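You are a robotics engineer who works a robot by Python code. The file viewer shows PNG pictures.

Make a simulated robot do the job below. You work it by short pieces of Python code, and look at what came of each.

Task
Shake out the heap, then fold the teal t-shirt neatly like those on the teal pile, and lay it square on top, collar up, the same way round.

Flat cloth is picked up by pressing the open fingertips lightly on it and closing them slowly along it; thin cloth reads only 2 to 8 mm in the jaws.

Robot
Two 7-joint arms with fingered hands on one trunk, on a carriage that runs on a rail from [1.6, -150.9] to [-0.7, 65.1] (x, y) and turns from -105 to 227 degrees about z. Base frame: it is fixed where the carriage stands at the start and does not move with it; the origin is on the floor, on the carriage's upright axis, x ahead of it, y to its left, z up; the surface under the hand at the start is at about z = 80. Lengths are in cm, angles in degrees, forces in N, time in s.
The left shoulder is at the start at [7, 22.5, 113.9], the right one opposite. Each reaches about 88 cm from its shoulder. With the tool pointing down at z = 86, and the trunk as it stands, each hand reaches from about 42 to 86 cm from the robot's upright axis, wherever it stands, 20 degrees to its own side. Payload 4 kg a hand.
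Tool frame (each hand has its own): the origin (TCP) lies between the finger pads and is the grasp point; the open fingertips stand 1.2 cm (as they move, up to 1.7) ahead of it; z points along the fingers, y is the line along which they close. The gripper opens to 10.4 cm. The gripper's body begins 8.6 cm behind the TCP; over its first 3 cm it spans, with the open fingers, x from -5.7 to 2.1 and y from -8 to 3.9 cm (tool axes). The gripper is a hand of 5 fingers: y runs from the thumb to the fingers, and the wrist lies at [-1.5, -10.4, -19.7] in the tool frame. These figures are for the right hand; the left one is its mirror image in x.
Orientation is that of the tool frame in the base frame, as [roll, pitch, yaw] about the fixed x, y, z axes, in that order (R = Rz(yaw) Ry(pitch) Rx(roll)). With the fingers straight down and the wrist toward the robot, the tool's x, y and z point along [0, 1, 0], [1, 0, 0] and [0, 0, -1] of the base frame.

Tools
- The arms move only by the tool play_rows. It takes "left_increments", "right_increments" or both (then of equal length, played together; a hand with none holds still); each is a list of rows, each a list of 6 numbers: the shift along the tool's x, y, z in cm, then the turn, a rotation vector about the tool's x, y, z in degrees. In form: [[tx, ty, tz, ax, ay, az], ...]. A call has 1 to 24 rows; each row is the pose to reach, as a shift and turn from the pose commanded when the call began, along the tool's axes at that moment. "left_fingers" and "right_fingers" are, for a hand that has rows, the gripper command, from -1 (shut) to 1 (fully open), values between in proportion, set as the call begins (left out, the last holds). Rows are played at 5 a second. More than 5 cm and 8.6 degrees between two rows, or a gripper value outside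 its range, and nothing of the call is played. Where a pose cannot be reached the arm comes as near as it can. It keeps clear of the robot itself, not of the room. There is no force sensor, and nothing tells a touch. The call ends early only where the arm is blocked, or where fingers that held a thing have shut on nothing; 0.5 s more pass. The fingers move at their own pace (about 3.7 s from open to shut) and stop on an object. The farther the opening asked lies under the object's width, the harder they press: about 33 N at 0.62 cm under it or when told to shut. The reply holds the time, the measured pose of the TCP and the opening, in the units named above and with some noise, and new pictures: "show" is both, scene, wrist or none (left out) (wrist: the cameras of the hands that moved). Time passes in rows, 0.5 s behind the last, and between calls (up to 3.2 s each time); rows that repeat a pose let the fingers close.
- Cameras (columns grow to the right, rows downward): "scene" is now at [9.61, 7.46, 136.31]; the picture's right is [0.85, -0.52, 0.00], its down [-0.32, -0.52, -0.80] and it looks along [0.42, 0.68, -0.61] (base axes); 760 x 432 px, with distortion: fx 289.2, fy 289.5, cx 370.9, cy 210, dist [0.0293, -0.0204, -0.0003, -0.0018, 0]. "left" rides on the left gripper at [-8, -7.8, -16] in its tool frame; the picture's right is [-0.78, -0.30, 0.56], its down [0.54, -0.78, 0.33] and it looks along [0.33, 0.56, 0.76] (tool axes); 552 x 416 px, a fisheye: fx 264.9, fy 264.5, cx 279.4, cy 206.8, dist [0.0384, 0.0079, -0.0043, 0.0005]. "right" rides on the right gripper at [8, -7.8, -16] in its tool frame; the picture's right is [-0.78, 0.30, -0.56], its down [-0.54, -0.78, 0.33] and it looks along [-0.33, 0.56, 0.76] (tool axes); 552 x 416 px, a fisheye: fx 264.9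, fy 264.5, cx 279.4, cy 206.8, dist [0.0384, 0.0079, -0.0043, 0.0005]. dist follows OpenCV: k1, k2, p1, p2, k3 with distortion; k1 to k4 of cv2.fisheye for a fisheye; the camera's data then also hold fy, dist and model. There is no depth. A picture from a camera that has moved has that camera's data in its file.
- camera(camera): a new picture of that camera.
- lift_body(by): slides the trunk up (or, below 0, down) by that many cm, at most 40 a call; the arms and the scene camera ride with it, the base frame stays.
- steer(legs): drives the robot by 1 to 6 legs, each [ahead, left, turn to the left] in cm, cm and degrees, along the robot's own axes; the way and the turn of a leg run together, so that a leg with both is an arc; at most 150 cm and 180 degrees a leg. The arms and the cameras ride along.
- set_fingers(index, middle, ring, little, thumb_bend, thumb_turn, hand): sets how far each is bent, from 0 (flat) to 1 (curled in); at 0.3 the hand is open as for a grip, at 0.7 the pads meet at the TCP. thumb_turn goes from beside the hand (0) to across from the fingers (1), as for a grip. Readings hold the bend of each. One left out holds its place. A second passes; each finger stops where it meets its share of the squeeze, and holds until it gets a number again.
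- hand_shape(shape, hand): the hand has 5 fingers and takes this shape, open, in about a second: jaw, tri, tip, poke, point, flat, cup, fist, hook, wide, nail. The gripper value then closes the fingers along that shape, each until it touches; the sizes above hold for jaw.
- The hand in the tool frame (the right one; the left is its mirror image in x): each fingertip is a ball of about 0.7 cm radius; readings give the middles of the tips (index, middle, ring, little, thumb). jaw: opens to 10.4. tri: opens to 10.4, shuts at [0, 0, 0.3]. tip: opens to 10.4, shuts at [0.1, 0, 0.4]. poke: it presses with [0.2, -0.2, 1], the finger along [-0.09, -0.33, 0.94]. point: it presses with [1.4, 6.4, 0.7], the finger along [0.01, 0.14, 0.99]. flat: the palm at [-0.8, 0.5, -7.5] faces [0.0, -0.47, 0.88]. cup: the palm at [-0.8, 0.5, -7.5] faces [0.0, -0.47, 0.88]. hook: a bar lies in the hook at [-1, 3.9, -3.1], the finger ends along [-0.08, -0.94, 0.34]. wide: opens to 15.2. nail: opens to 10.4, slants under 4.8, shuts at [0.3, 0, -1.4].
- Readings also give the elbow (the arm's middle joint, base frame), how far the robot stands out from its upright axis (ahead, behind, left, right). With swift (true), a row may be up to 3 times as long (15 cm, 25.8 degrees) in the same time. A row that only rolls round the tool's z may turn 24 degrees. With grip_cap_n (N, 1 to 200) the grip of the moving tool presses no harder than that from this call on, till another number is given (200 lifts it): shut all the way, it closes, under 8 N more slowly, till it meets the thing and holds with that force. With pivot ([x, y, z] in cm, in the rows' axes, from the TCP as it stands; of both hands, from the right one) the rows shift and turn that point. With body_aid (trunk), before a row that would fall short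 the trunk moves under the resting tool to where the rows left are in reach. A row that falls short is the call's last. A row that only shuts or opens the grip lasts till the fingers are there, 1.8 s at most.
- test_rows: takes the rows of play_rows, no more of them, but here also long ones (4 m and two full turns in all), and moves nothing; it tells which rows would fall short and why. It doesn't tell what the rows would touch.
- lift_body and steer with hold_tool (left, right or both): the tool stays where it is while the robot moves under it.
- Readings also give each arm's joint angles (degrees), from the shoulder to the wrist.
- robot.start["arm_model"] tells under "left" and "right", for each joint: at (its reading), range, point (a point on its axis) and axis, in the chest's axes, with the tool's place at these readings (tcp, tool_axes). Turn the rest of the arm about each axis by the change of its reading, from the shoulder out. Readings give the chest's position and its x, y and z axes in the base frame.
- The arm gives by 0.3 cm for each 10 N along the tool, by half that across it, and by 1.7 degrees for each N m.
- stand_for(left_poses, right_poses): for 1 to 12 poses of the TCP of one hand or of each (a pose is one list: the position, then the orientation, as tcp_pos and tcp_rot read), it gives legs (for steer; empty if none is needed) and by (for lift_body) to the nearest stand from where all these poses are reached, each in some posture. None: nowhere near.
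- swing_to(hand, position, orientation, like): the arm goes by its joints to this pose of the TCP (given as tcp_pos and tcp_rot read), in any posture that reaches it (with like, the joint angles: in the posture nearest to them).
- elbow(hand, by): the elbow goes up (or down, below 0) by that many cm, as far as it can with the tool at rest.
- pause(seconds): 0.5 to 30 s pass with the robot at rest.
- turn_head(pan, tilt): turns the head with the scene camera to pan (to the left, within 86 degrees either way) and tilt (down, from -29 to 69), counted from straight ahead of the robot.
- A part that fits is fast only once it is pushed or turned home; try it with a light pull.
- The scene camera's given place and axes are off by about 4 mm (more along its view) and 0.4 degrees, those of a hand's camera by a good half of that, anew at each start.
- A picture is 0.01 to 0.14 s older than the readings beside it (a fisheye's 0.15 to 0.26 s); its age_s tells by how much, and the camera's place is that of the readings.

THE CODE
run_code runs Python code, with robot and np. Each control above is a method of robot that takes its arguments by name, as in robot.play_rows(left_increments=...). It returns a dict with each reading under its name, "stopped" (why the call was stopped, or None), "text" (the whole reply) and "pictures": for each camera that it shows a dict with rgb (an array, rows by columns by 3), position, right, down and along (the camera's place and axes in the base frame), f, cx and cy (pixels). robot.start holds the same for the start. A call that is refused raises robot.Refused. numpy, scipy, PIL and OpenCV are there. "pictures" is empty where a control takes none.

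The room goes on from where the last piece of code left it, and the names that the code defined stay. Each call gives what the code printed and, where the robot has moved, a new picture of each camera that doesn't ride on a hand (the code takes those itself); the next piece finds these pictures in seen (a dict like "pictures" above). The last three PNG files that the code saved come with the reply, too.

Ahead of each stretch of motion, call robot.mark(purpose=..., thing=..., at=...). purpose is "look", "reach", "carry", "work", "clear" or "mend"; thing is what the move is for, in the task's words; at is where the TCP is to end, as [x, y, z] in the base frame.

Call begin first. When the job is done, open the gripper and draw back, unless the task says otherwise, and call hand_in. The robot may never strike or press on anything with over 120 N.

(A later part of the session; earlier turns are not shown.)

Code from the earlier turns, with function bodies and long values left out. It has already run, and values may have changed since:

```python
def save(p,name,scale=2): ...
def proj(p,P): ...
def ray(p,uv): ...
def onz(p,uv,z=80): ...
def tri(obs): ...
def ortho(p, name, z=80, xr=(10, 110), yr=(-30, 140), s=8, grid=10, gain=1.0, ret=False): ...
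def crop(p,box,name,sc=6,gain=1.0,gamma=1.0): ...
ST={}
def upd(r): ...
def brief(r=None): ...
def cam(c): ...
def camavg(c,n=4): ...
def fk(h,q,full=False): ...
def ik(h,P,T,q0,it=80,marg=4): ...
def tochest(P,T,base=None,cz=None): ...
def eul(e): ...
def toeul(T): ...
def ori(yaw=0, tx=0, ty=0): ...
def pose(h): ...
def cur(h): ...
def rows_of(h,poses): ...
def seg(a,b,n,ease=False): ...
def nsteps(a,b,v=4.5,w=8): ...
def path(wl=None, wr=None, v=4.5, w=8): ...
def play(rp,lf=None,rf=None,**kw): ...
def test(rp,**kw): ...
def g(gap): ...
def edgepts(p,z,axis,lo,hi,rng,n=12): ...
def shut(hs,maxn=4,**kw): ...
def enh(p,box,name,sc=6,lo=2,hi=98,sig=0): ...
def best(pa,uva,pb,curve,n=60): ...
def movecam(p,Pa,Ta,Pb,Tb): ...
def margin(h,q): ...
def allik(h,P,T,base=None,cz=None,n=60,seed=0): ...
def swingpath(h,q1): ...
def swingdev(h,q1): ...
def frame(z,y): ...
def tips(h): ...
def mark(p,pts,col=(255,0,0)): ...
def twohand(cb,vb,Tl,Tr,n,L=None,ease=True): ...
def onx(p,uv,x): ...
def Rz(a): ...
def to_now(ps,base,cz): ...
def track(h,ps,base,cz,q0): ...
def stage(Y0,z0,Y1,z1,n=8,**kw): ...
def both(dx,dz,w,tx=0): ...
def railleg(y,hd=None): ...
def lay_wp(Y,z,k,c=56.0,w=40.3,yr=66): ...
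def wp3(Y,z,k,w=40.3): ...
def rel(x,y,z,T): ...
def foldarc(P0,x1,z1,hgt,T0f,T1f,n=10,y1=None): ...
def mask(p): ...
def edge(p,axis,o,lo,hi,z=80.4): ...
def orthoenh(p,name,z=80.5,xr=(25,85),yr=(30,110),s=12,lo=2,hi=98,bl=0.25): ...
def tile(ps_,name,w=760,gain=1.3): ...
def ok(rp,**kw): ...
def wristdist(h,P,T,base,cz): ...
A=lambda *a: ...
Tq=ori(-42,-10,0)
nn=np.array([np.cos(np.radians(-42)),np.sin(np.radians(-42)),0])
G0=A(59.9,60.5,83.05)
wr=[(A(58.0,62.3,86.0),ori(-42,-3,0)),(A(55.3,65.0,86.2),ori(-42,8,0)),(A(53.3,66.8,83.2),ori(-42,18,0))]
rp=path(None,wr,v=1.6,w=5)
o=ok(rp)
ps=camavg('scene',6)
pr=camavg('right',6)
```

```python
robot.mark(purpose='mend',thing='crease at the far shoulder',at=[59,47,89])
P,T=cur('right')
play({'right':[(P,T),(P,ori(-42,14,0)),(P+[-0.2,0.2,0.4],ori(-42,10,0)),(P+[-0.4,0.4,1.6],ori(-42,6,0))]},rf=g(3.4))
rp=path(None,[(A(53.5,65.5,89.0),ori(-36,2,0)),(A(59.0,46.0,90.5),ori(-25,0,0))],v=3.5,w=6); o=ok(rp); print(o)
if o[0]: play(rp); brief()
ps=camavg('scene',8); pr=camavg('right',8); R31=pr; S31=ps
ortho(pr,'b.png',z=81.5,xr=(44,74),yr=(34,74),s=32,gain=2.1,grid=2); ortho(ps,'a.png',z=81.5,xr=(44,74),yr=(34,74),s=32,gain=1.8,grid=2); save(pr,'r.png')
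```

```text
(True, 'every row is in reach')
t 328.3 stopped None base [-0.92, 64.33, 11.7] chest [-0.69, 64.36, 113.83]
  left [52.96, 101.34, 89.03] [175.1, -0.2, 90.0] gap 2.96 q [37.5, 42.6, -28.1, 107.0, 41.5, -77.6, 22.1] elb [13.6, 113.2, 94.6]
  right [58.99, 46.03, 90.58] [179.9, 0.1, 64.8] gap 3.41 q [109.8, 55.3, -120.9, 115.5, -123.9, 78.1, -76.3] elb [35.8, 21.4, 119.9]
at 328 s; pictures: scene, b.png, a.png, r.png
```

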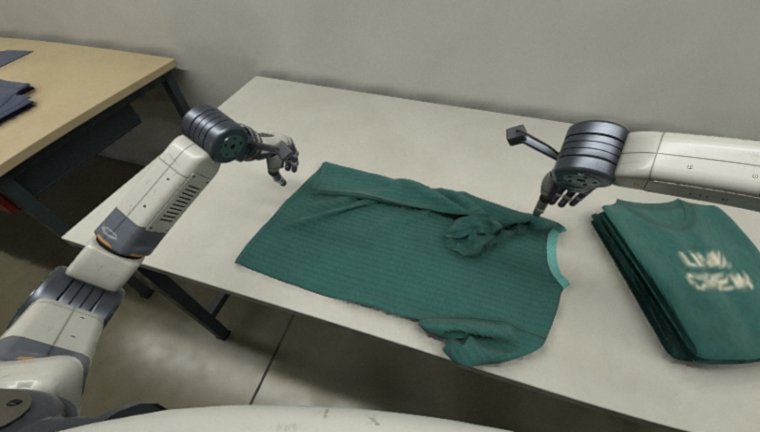

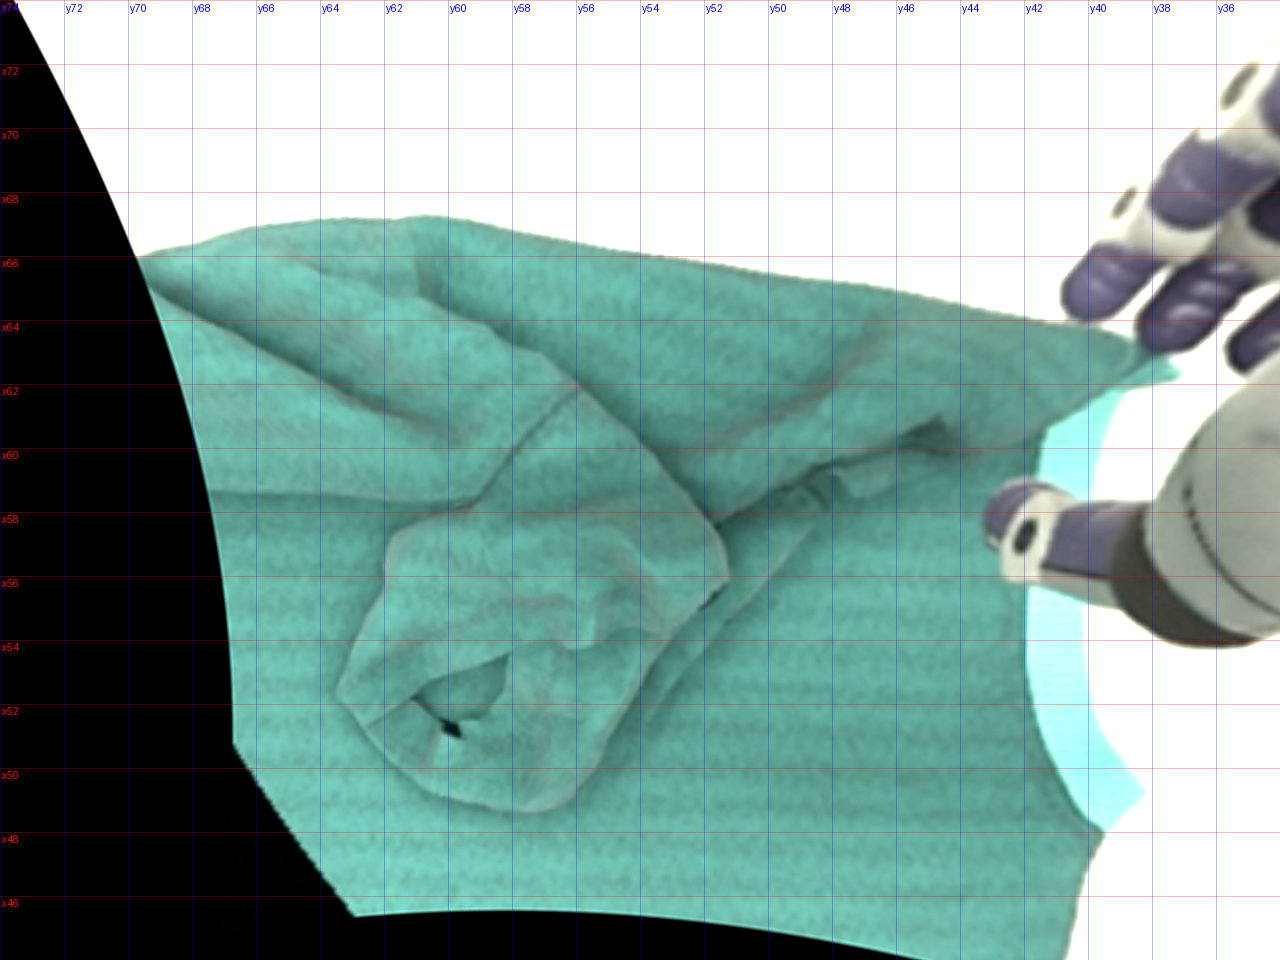

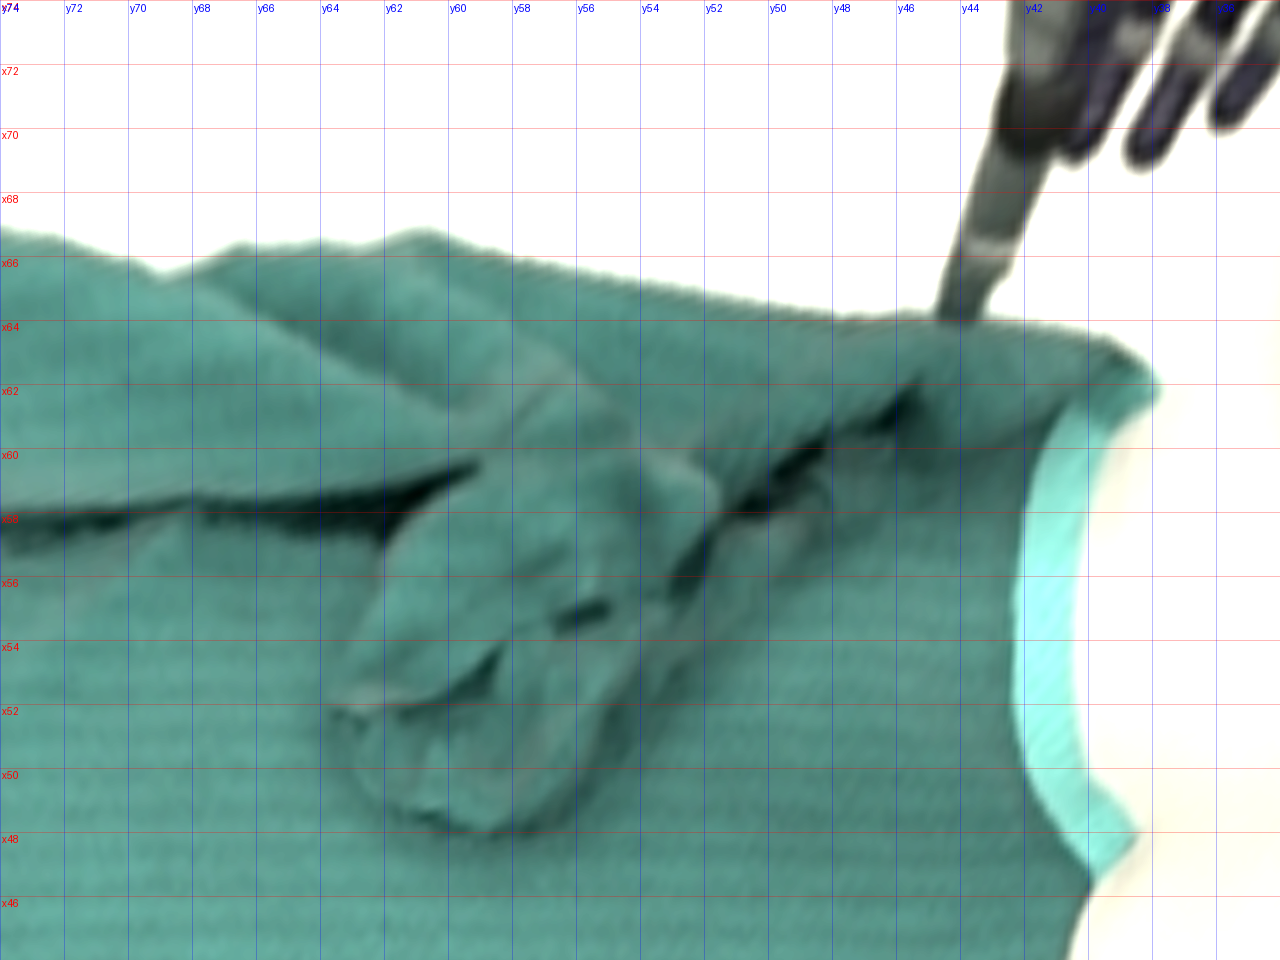

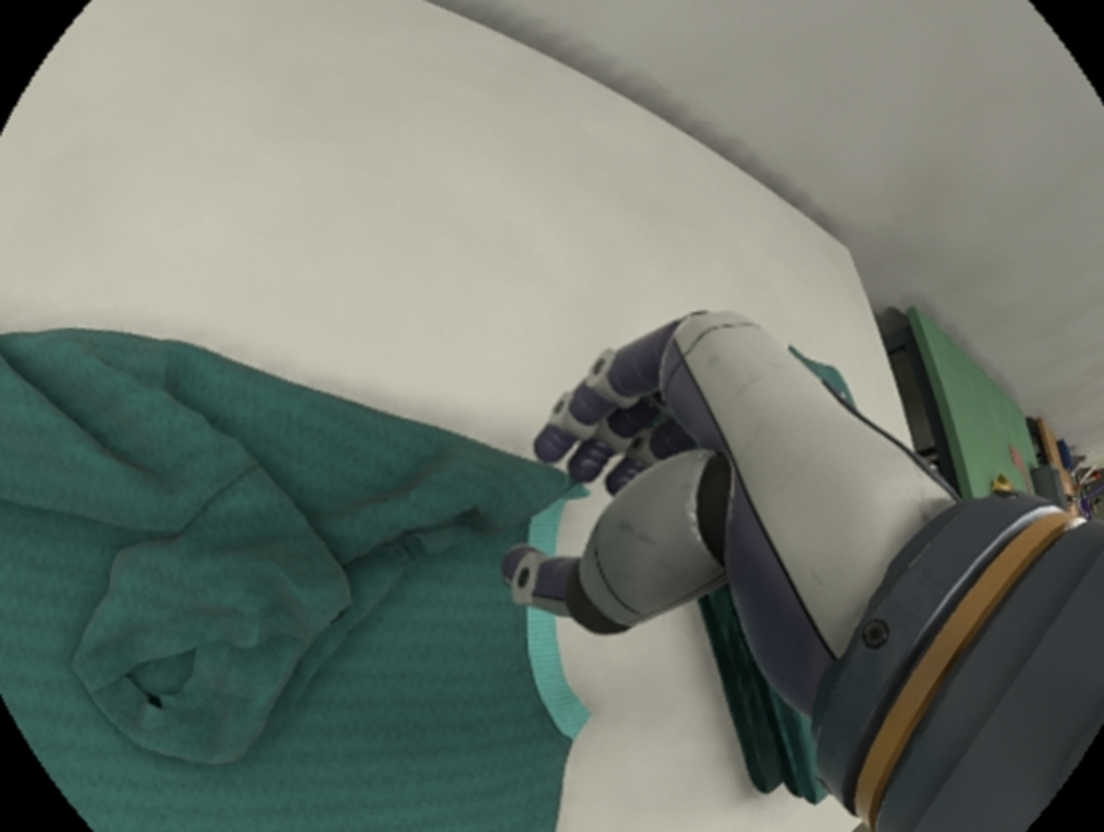

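```python
pl=camavg('left',8); L31=pl
ortho(ps,'a.png',z=80.8,xr=(25,85),yr=(30,110),s=14,gain=1.6); ortho(pl,'c.png',z=80.8,xr=(40,75),yr=(62,110),s=24,gain=1.8,grid=5); crop(ps,(220,140,590,380),'s.png',4,gain=1.6)
```

```text
at 328 s; pictures: a.png, c.png, s.png
```

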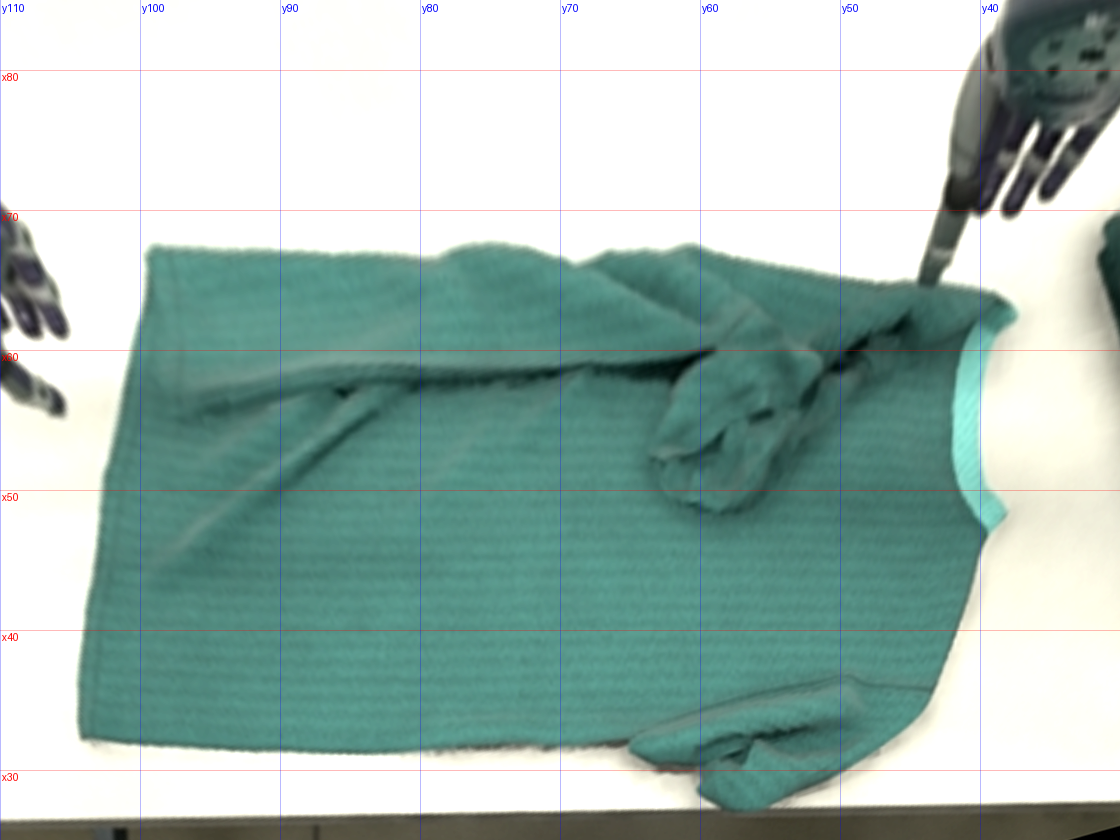

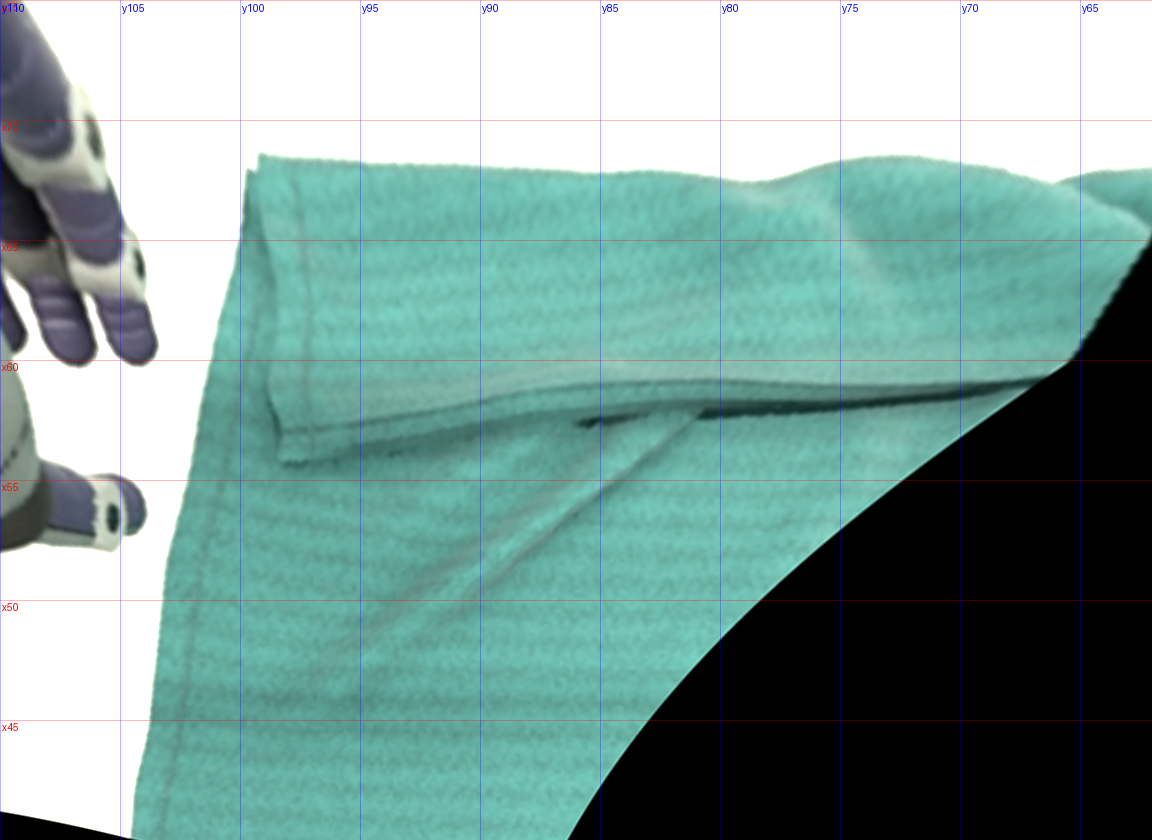

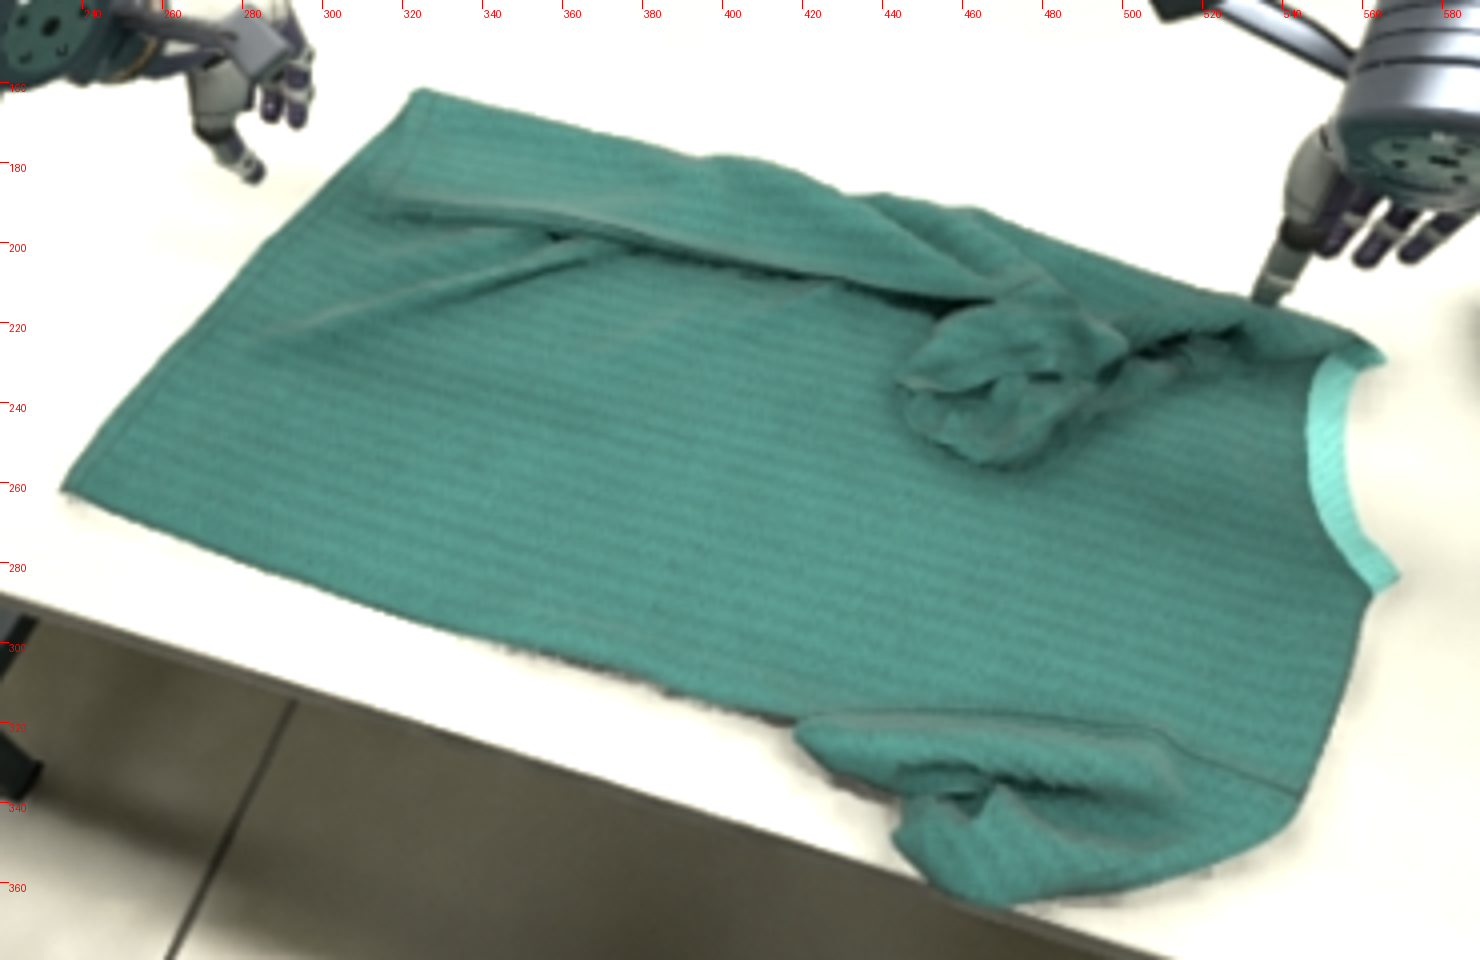

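```python
robot.mark(purpose='mend',thing='far flap, at hem corner and shoulder',at=[57,96,81.8])
wl=[(A(57.0,96.0,85.0),ori(0,0,0))]; wr=[(A(58.5,48.8,86.5),ori(35,0,0))]
rp=path(wl,wr,v=3,w=7.5); o=ok(rp); print(o)
if o[0]: play(rp,lf=g(3.4),rf=g(3.6)); brief()
pr=camavg('right',10); pl=camavg('left',8); R32=pr; L32=pl; S32=camavg('scene',8)
ortho(pr,'b.png',z=81.2,xr=(46,70),yr=(36,66),s=40,gain=2.2,grid=2); crop(pr,(150,150,400,400),'a.png',4.5,gain=2.3); ortho(pl,'c.png',z=80.8,xr=(48,72),yr=(82,108),s=36,gain=1.9,grid=2)
```

```text
(True, 'every row is in reach')
t 330.7 stopped None base [-0.92, 64.33, 11.7] chest [-0.71, 64.33, 113.94]
  left [56.96, 95.84, 85.09] [179.7, 0.1, 89.9] gap 3.47 q [42.5, 31.7, -35.5, 96.8, 35.4, -79.1, 23.4] elb [18.7, 108.7, 93.3]
  right [58.51, 48.8, 86.52] [180.0, 0.0, 124.8] gap 3.56 q [106.1, 64.4, -123.7, 110.8, -111.9, 36.6, -144.9] elb [32.5, 17.69, 117.4]
at 331 s; pictures: scene, b.png, a.png, c.png
```

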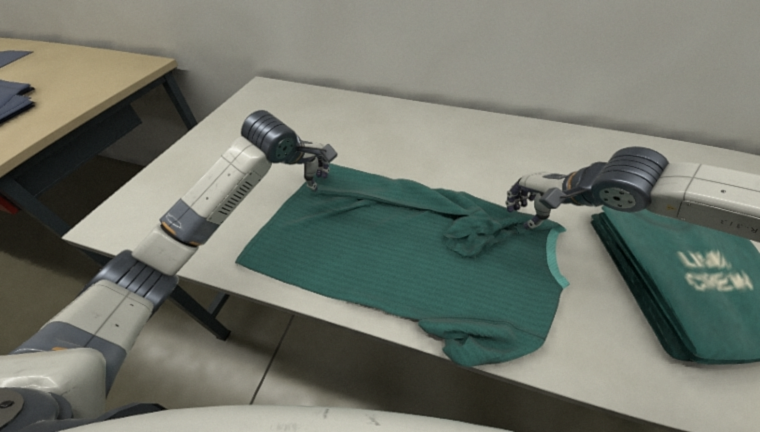

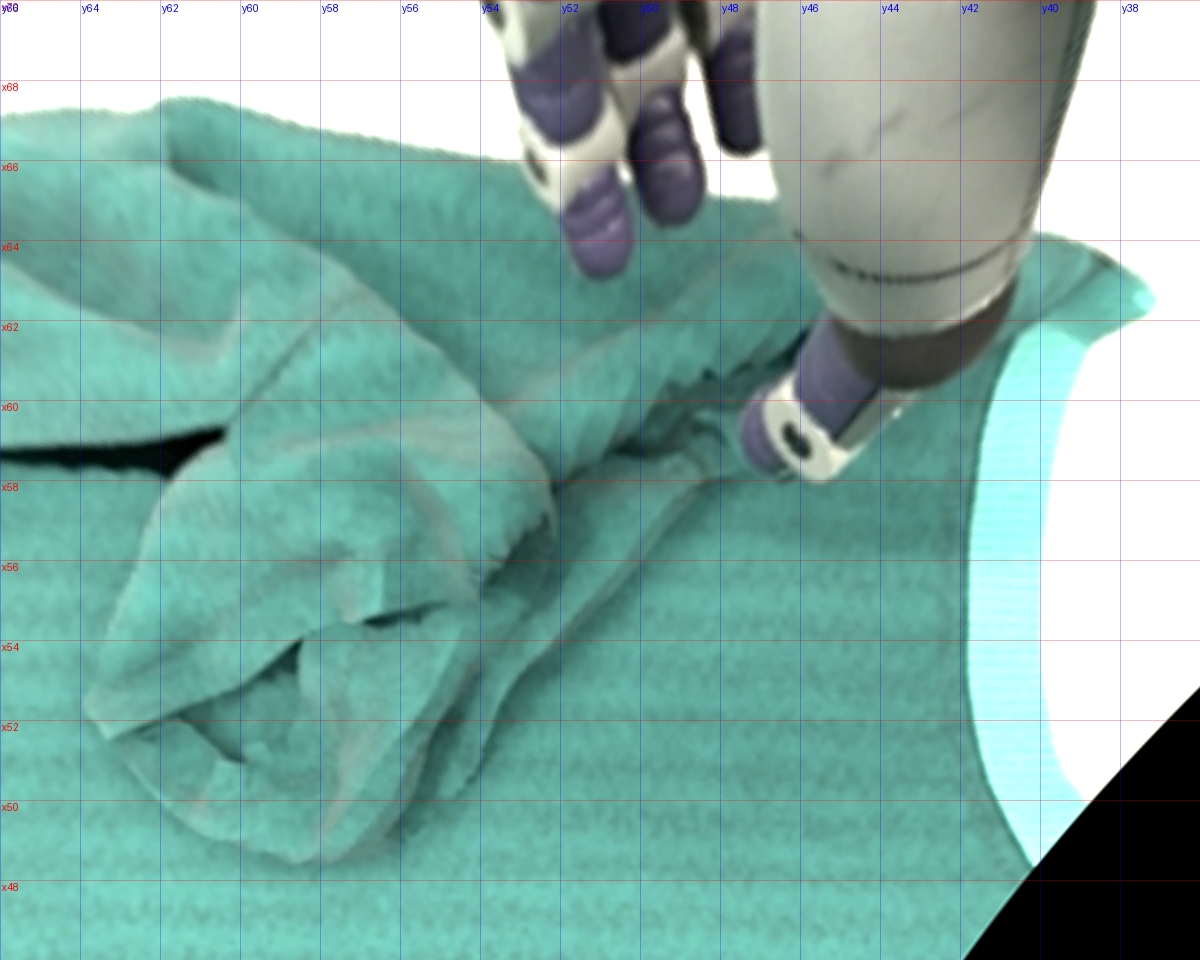

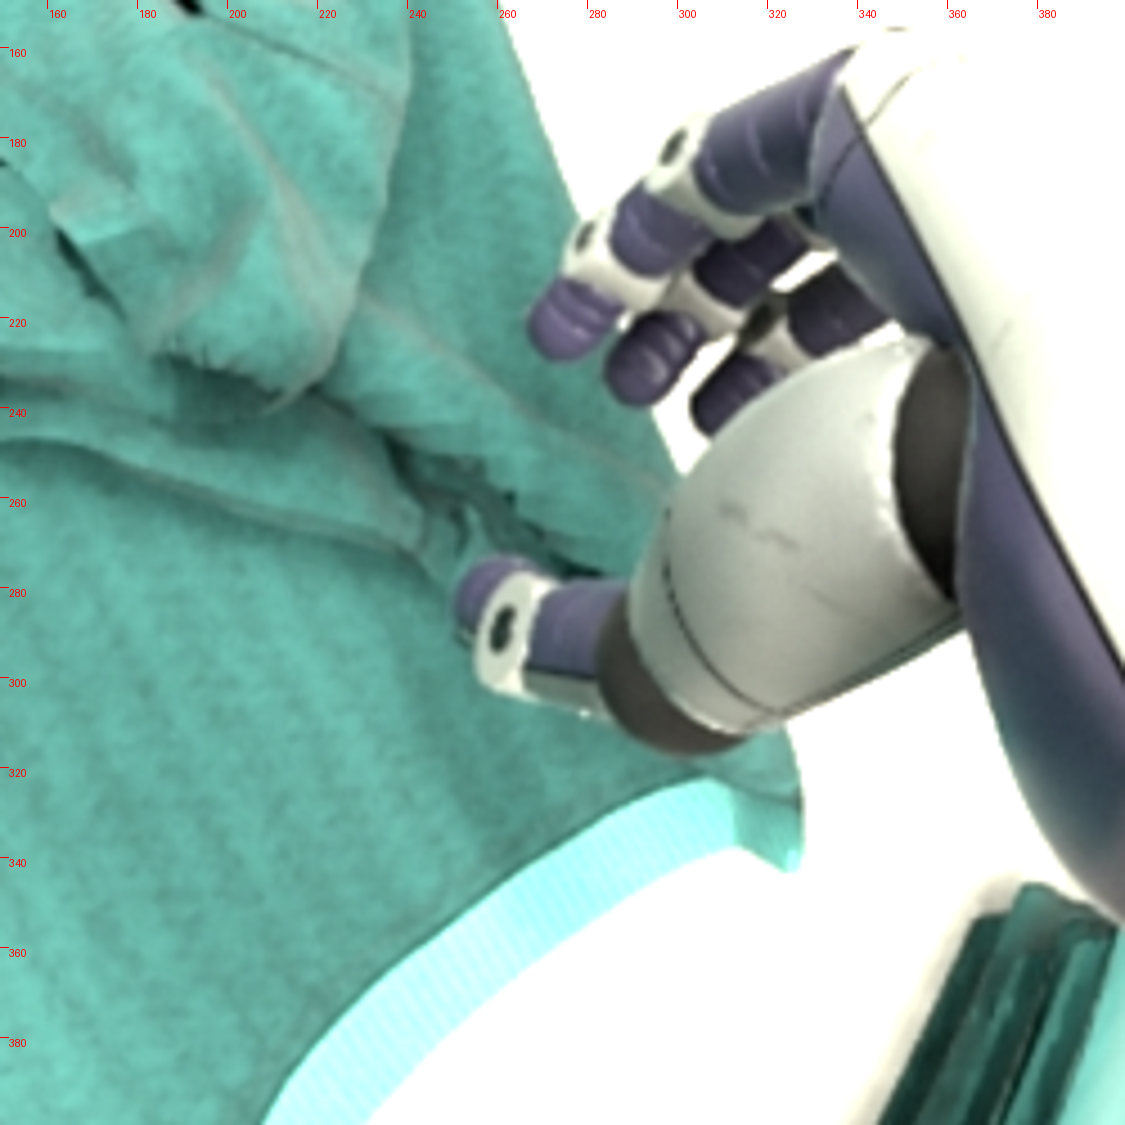

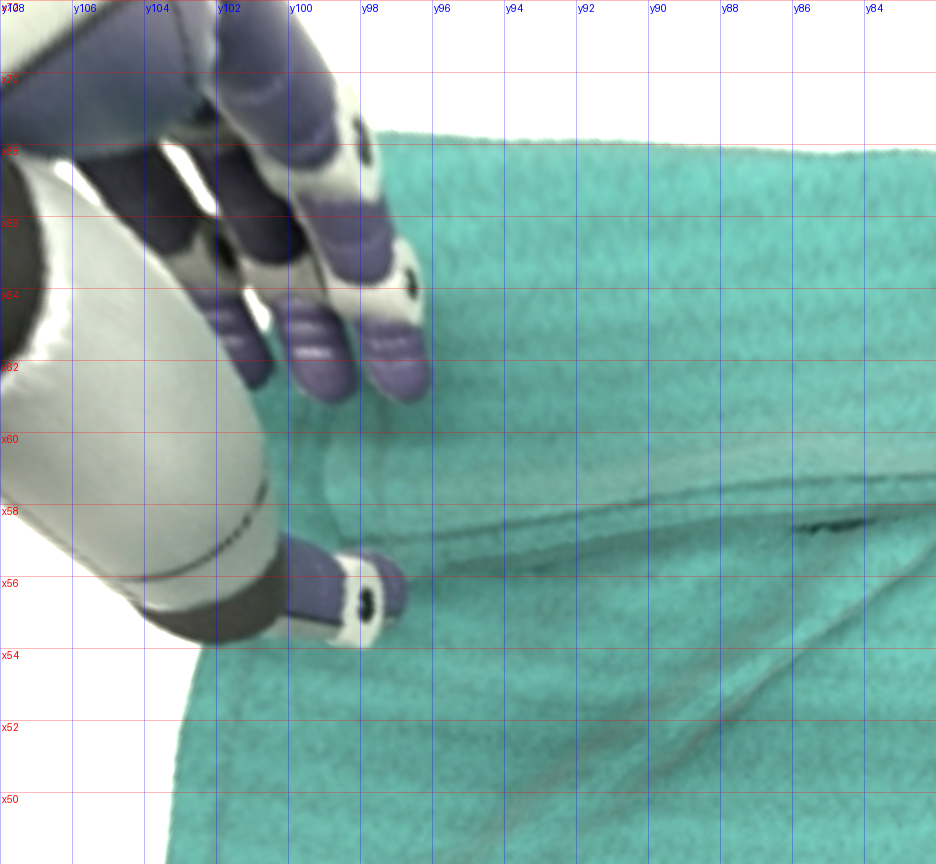

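```python
nr=A(np.cos(np.radians(36)),np.sin(np.radians(36)),0)
GLp=A(57.0,96.0,81.62); GRp=A(57.7,49.4,81.65); TL=ori(0,1,0); TR=ori(36,3,0)
rp=path([(GLp+[0,0,1.5],TL),(GLp,TL)],[(GRp+[0,0,1.5]-nr*0.3,TR),(GRp,TR)],v=[1.2,0.8],w=5)
play(rp,rf=g(2.3)); print(tips('left').round(2),tips('right').round(2))
pr=camavg('right',4); crop(pr,(170,170,380,380),'b.png',4,gain=2.2)
rp={'left':[(GLp+[0.22*min(i,7),0,0],TL) for i in range(1,10)],'right':[(GRp+nr*0.15*min(i,5),TR) for i in range(1,10)]}
play(rp,lf=-1,rf=-1); brief(); print(ST['right_fingertips'],ST['left_fingertips'])
pr=camavg('right',4); pl=camavg('left',4); crop(pr,(170,170,380,380),'a.png',4,gain=2.2); crop(pl,(180,150,420,360),'c.png',4,gain=1.9)
```

```text
[[ 59.4   95.3   81.38]
 [ 59.4   96.95  81.43]
 [ 59.47  98.71  81.71]
 [ 59.63 100.16  83.01]
 [ 54.52  95.84  81.42]] [[58.78 51.   81.4 ]
 [59.79 49.57 81.47]
 [60.86 48.36 81.81]
 [61.83 47.25 83.05]
 [56.12 48.34 81.27]]
t 334.6 stopped None base [-0.92, 64.33, 11.7] chest [-0.75, 64.31, 113.94]
  left [58.41, 95.9, 81.78] [179.2, -0.1, 89.9] gap 0.0 q [41.1, 29.9, -36.7, 91.7, 33.1, -73.6, 21.8] elb [18.8, 107.7, 92.3]
  right [58.22, 49.88, 81.73] [177.1, 0.2, 126.1] gap 0.0 q [96.9, 63.1, -122.2, 109.9, -126.5, 30.4, -135.3] elb [33.4, 18.3, 114.9]
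[[0.71, 0.14, 0.49], [-1.3, 0.22, 0.42], [-2.76, 0.0, 0.05], [-4.26, 0.2, -1.16], [-0.23, -0.27, 0.3]] [[-0.73, 0.33, 0.45], [1.26, -0.21, 0.42], [2.8, -0.05, -0.03], [4.34, 0.23, -1.24], [0.18, -0.13, 0.29]]
at 335 s; pictures: scene, b.png, a.png, c.png
```

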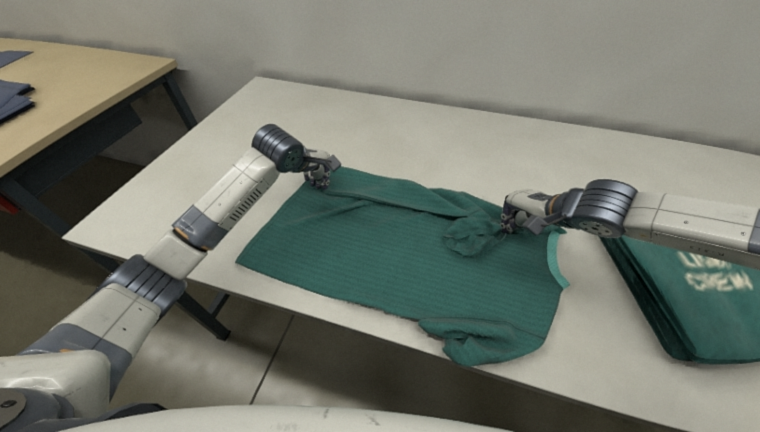

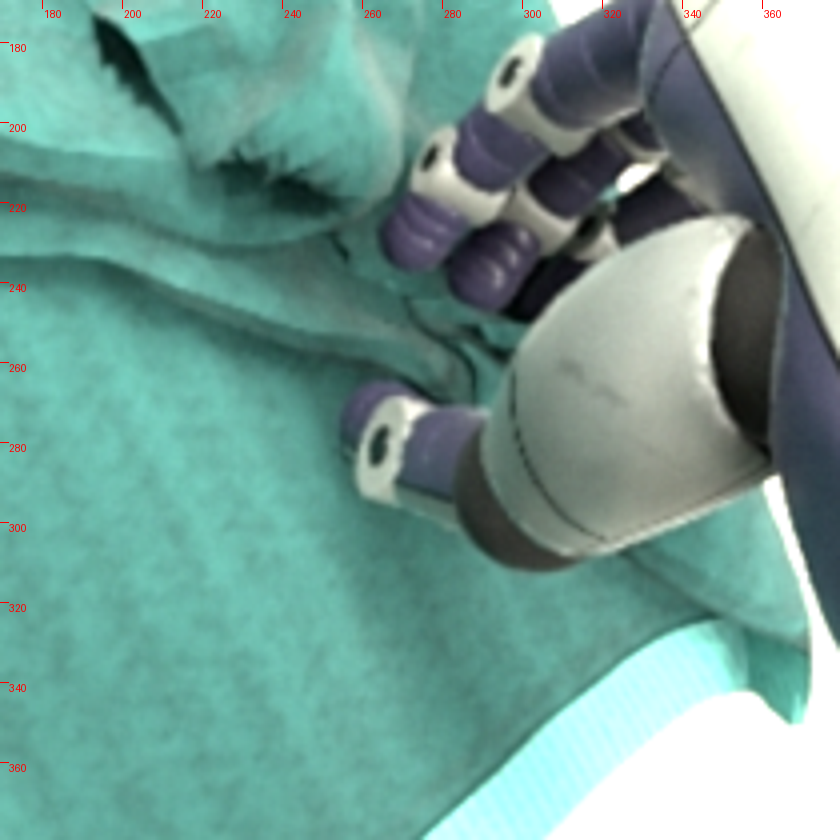

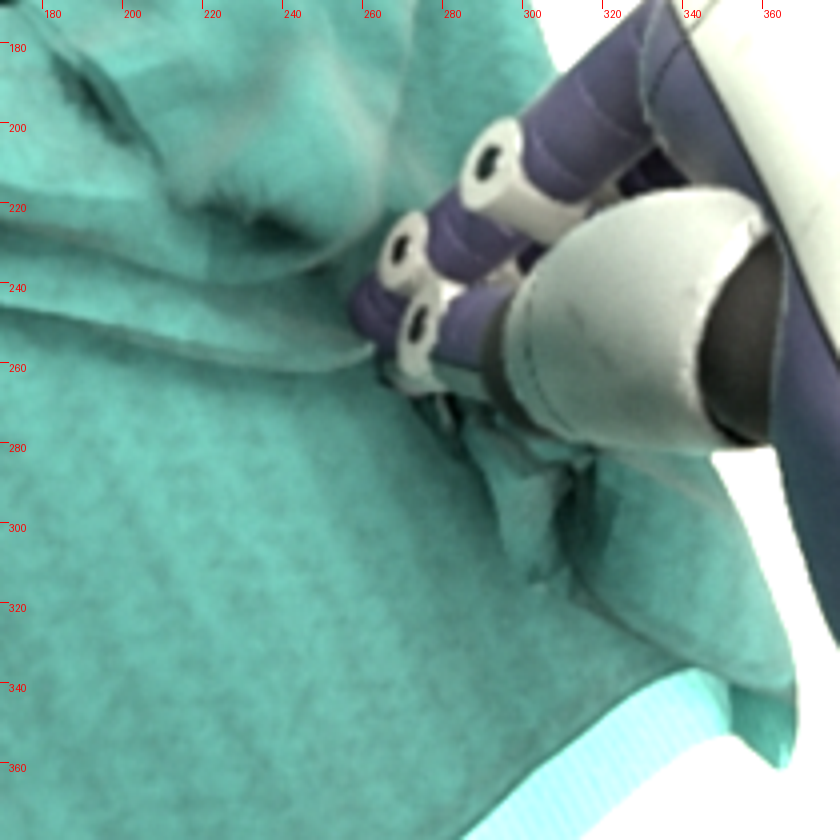

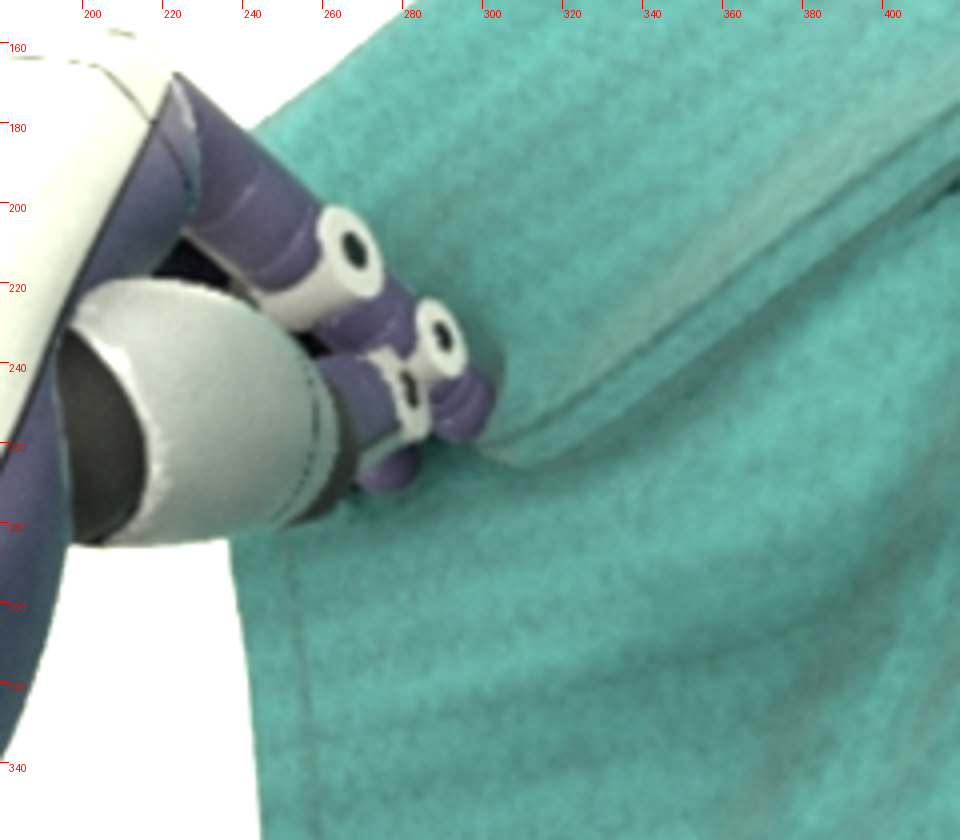

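```python
robot.mark(purpose='mend',thing='stretch and re-lay the far flap',at=[62,100,90])
wl=[(A(58.8,96.5,84.0),TL),(A(60.0,98.0,87.0),TL)]; wr=[(A(58.6,49.3,84.0),TR),(A(60.0,47.0,87.0),ori(30,3,0))]
play(path(wl,wr,v=1.5,w=5)); brief(); print(ST['right_fingertips'],ST['left_fingertips'])
ps=camavg('scene',4); pr=cam('right'); pl=cam('left')
crop(ps,(220,120,600,330),'s.png',4,gain=1.6); save(pr,'r.png'); save(pl,'l.png')
```

```text
t 336.6 stopped None base [-0.92, 64.33, 11.7] chest [-0.69, 64.32, 113.83]
  left [59.95, 97.9, 87.12] [179.2, -0.1, 89.9] gap 0.0 q [47.4, 30.3, -34.6, 89.7, 37.4, -78.4, 18.9] elb [20.8, 108.4, 94.8]
  right [59.97, 47.0, 86.99] [177.0, 0.3, 120.0] gap 0.0 q [106.3, 66.7, -123.8, 110.7, -117.4, 36.0, -138.9] elb [31.5, 16.9, 117.0]
[[0.71, 0.14, 0.49], [-1.3, 0.22, 0.42], [-2.76, 0.0, 0.05], [-4.26, 0.2, -1.16], [-0.26, -0.28, 0.31]] [[-0.73, 0.33, 0.45], [1.09, 0.11, 0.33], [2.87, 0.43, 0.02], [4.35, 0.46, -1.2], [0.12, 0.54, -0.01]]
at 337 s; pictures: scene, s.png, r.png, l.png
```

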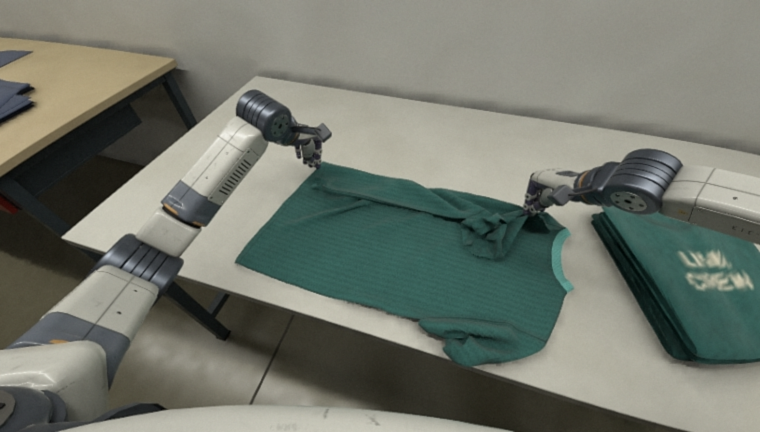

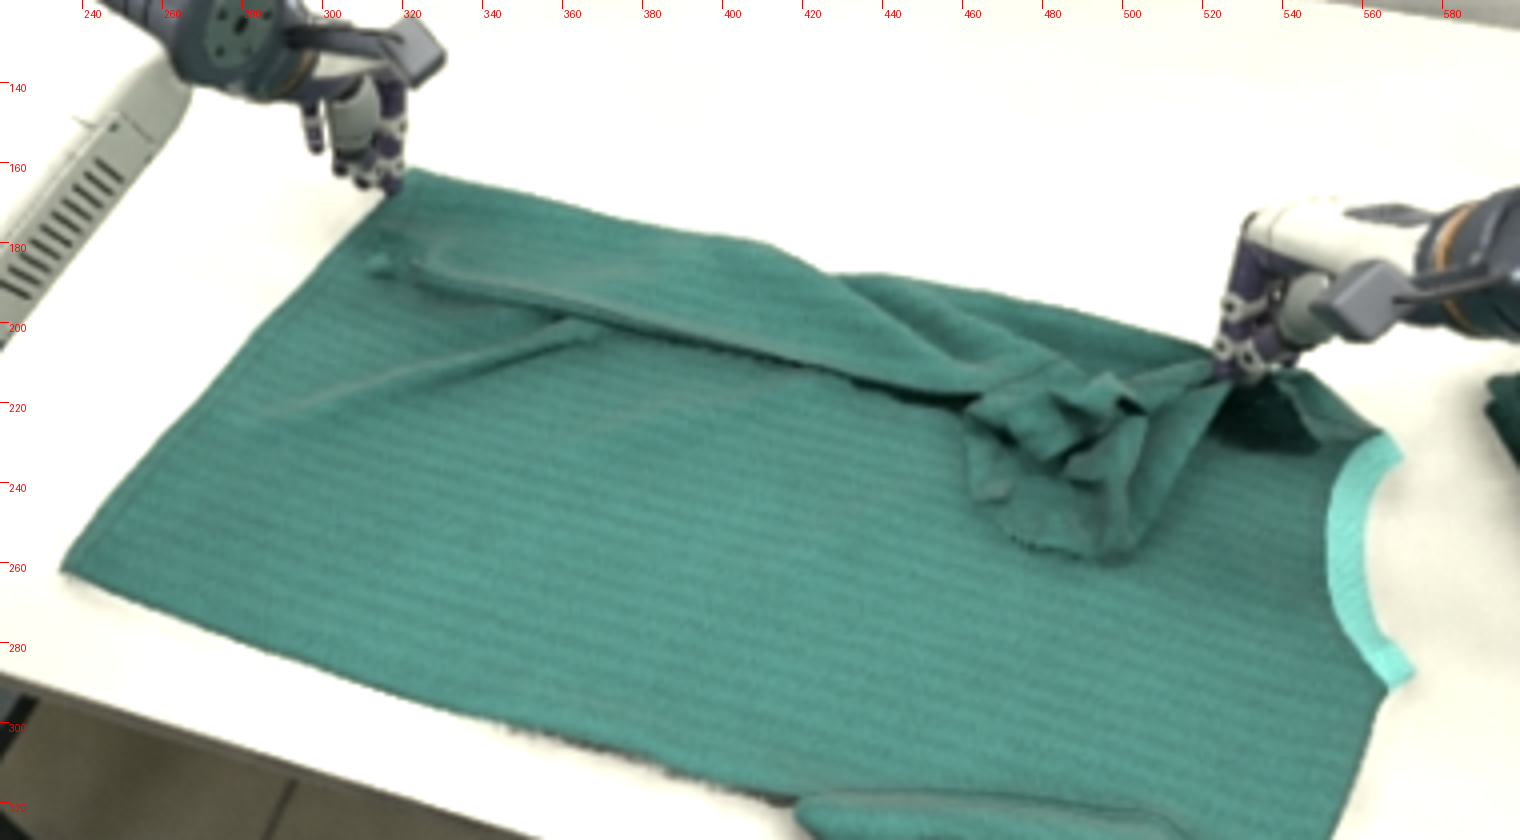

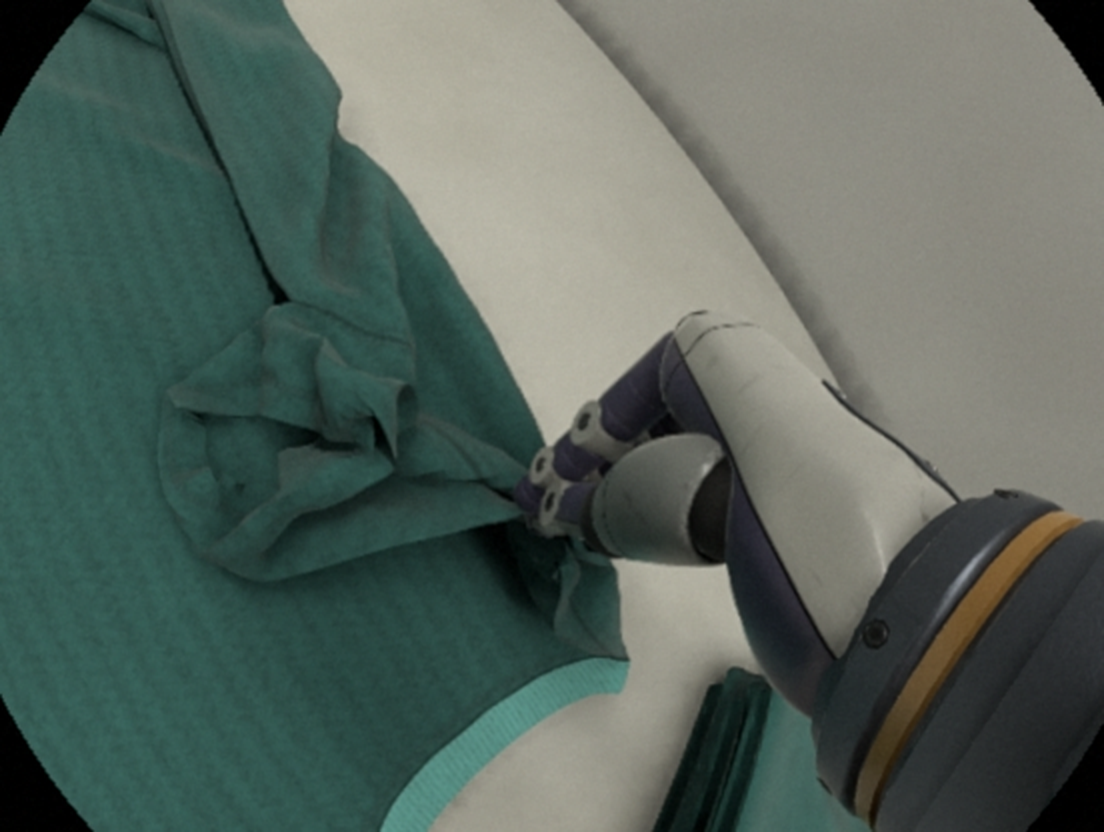

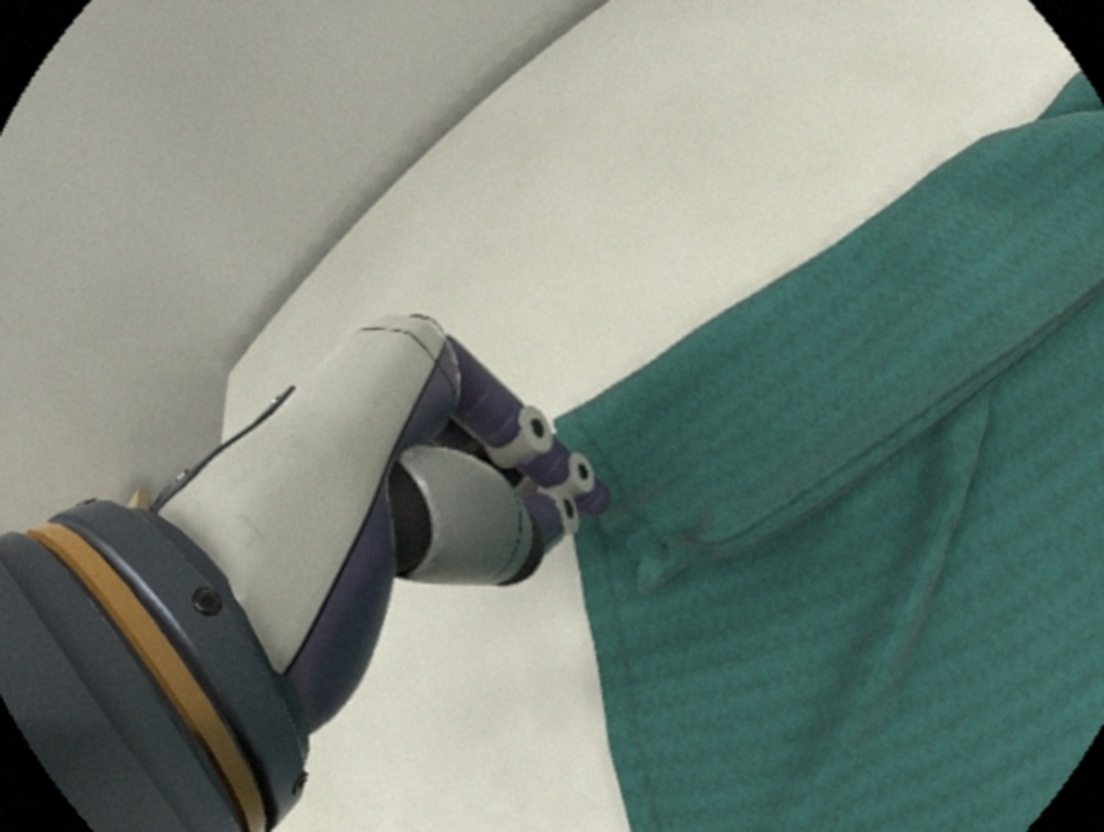

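```python
pl=camavg('left',10); L33=pl
ortho(pl,'c.png',z=80.7,xr=(48,72),yr=(82,108),s=40,gain=1.9,grid=2); enh(pl,(270,190,480,330),'a.png',6,lo=2,hi=99,sig=3)
```

```text
at 337 s; pictures: c.png, a.png
```

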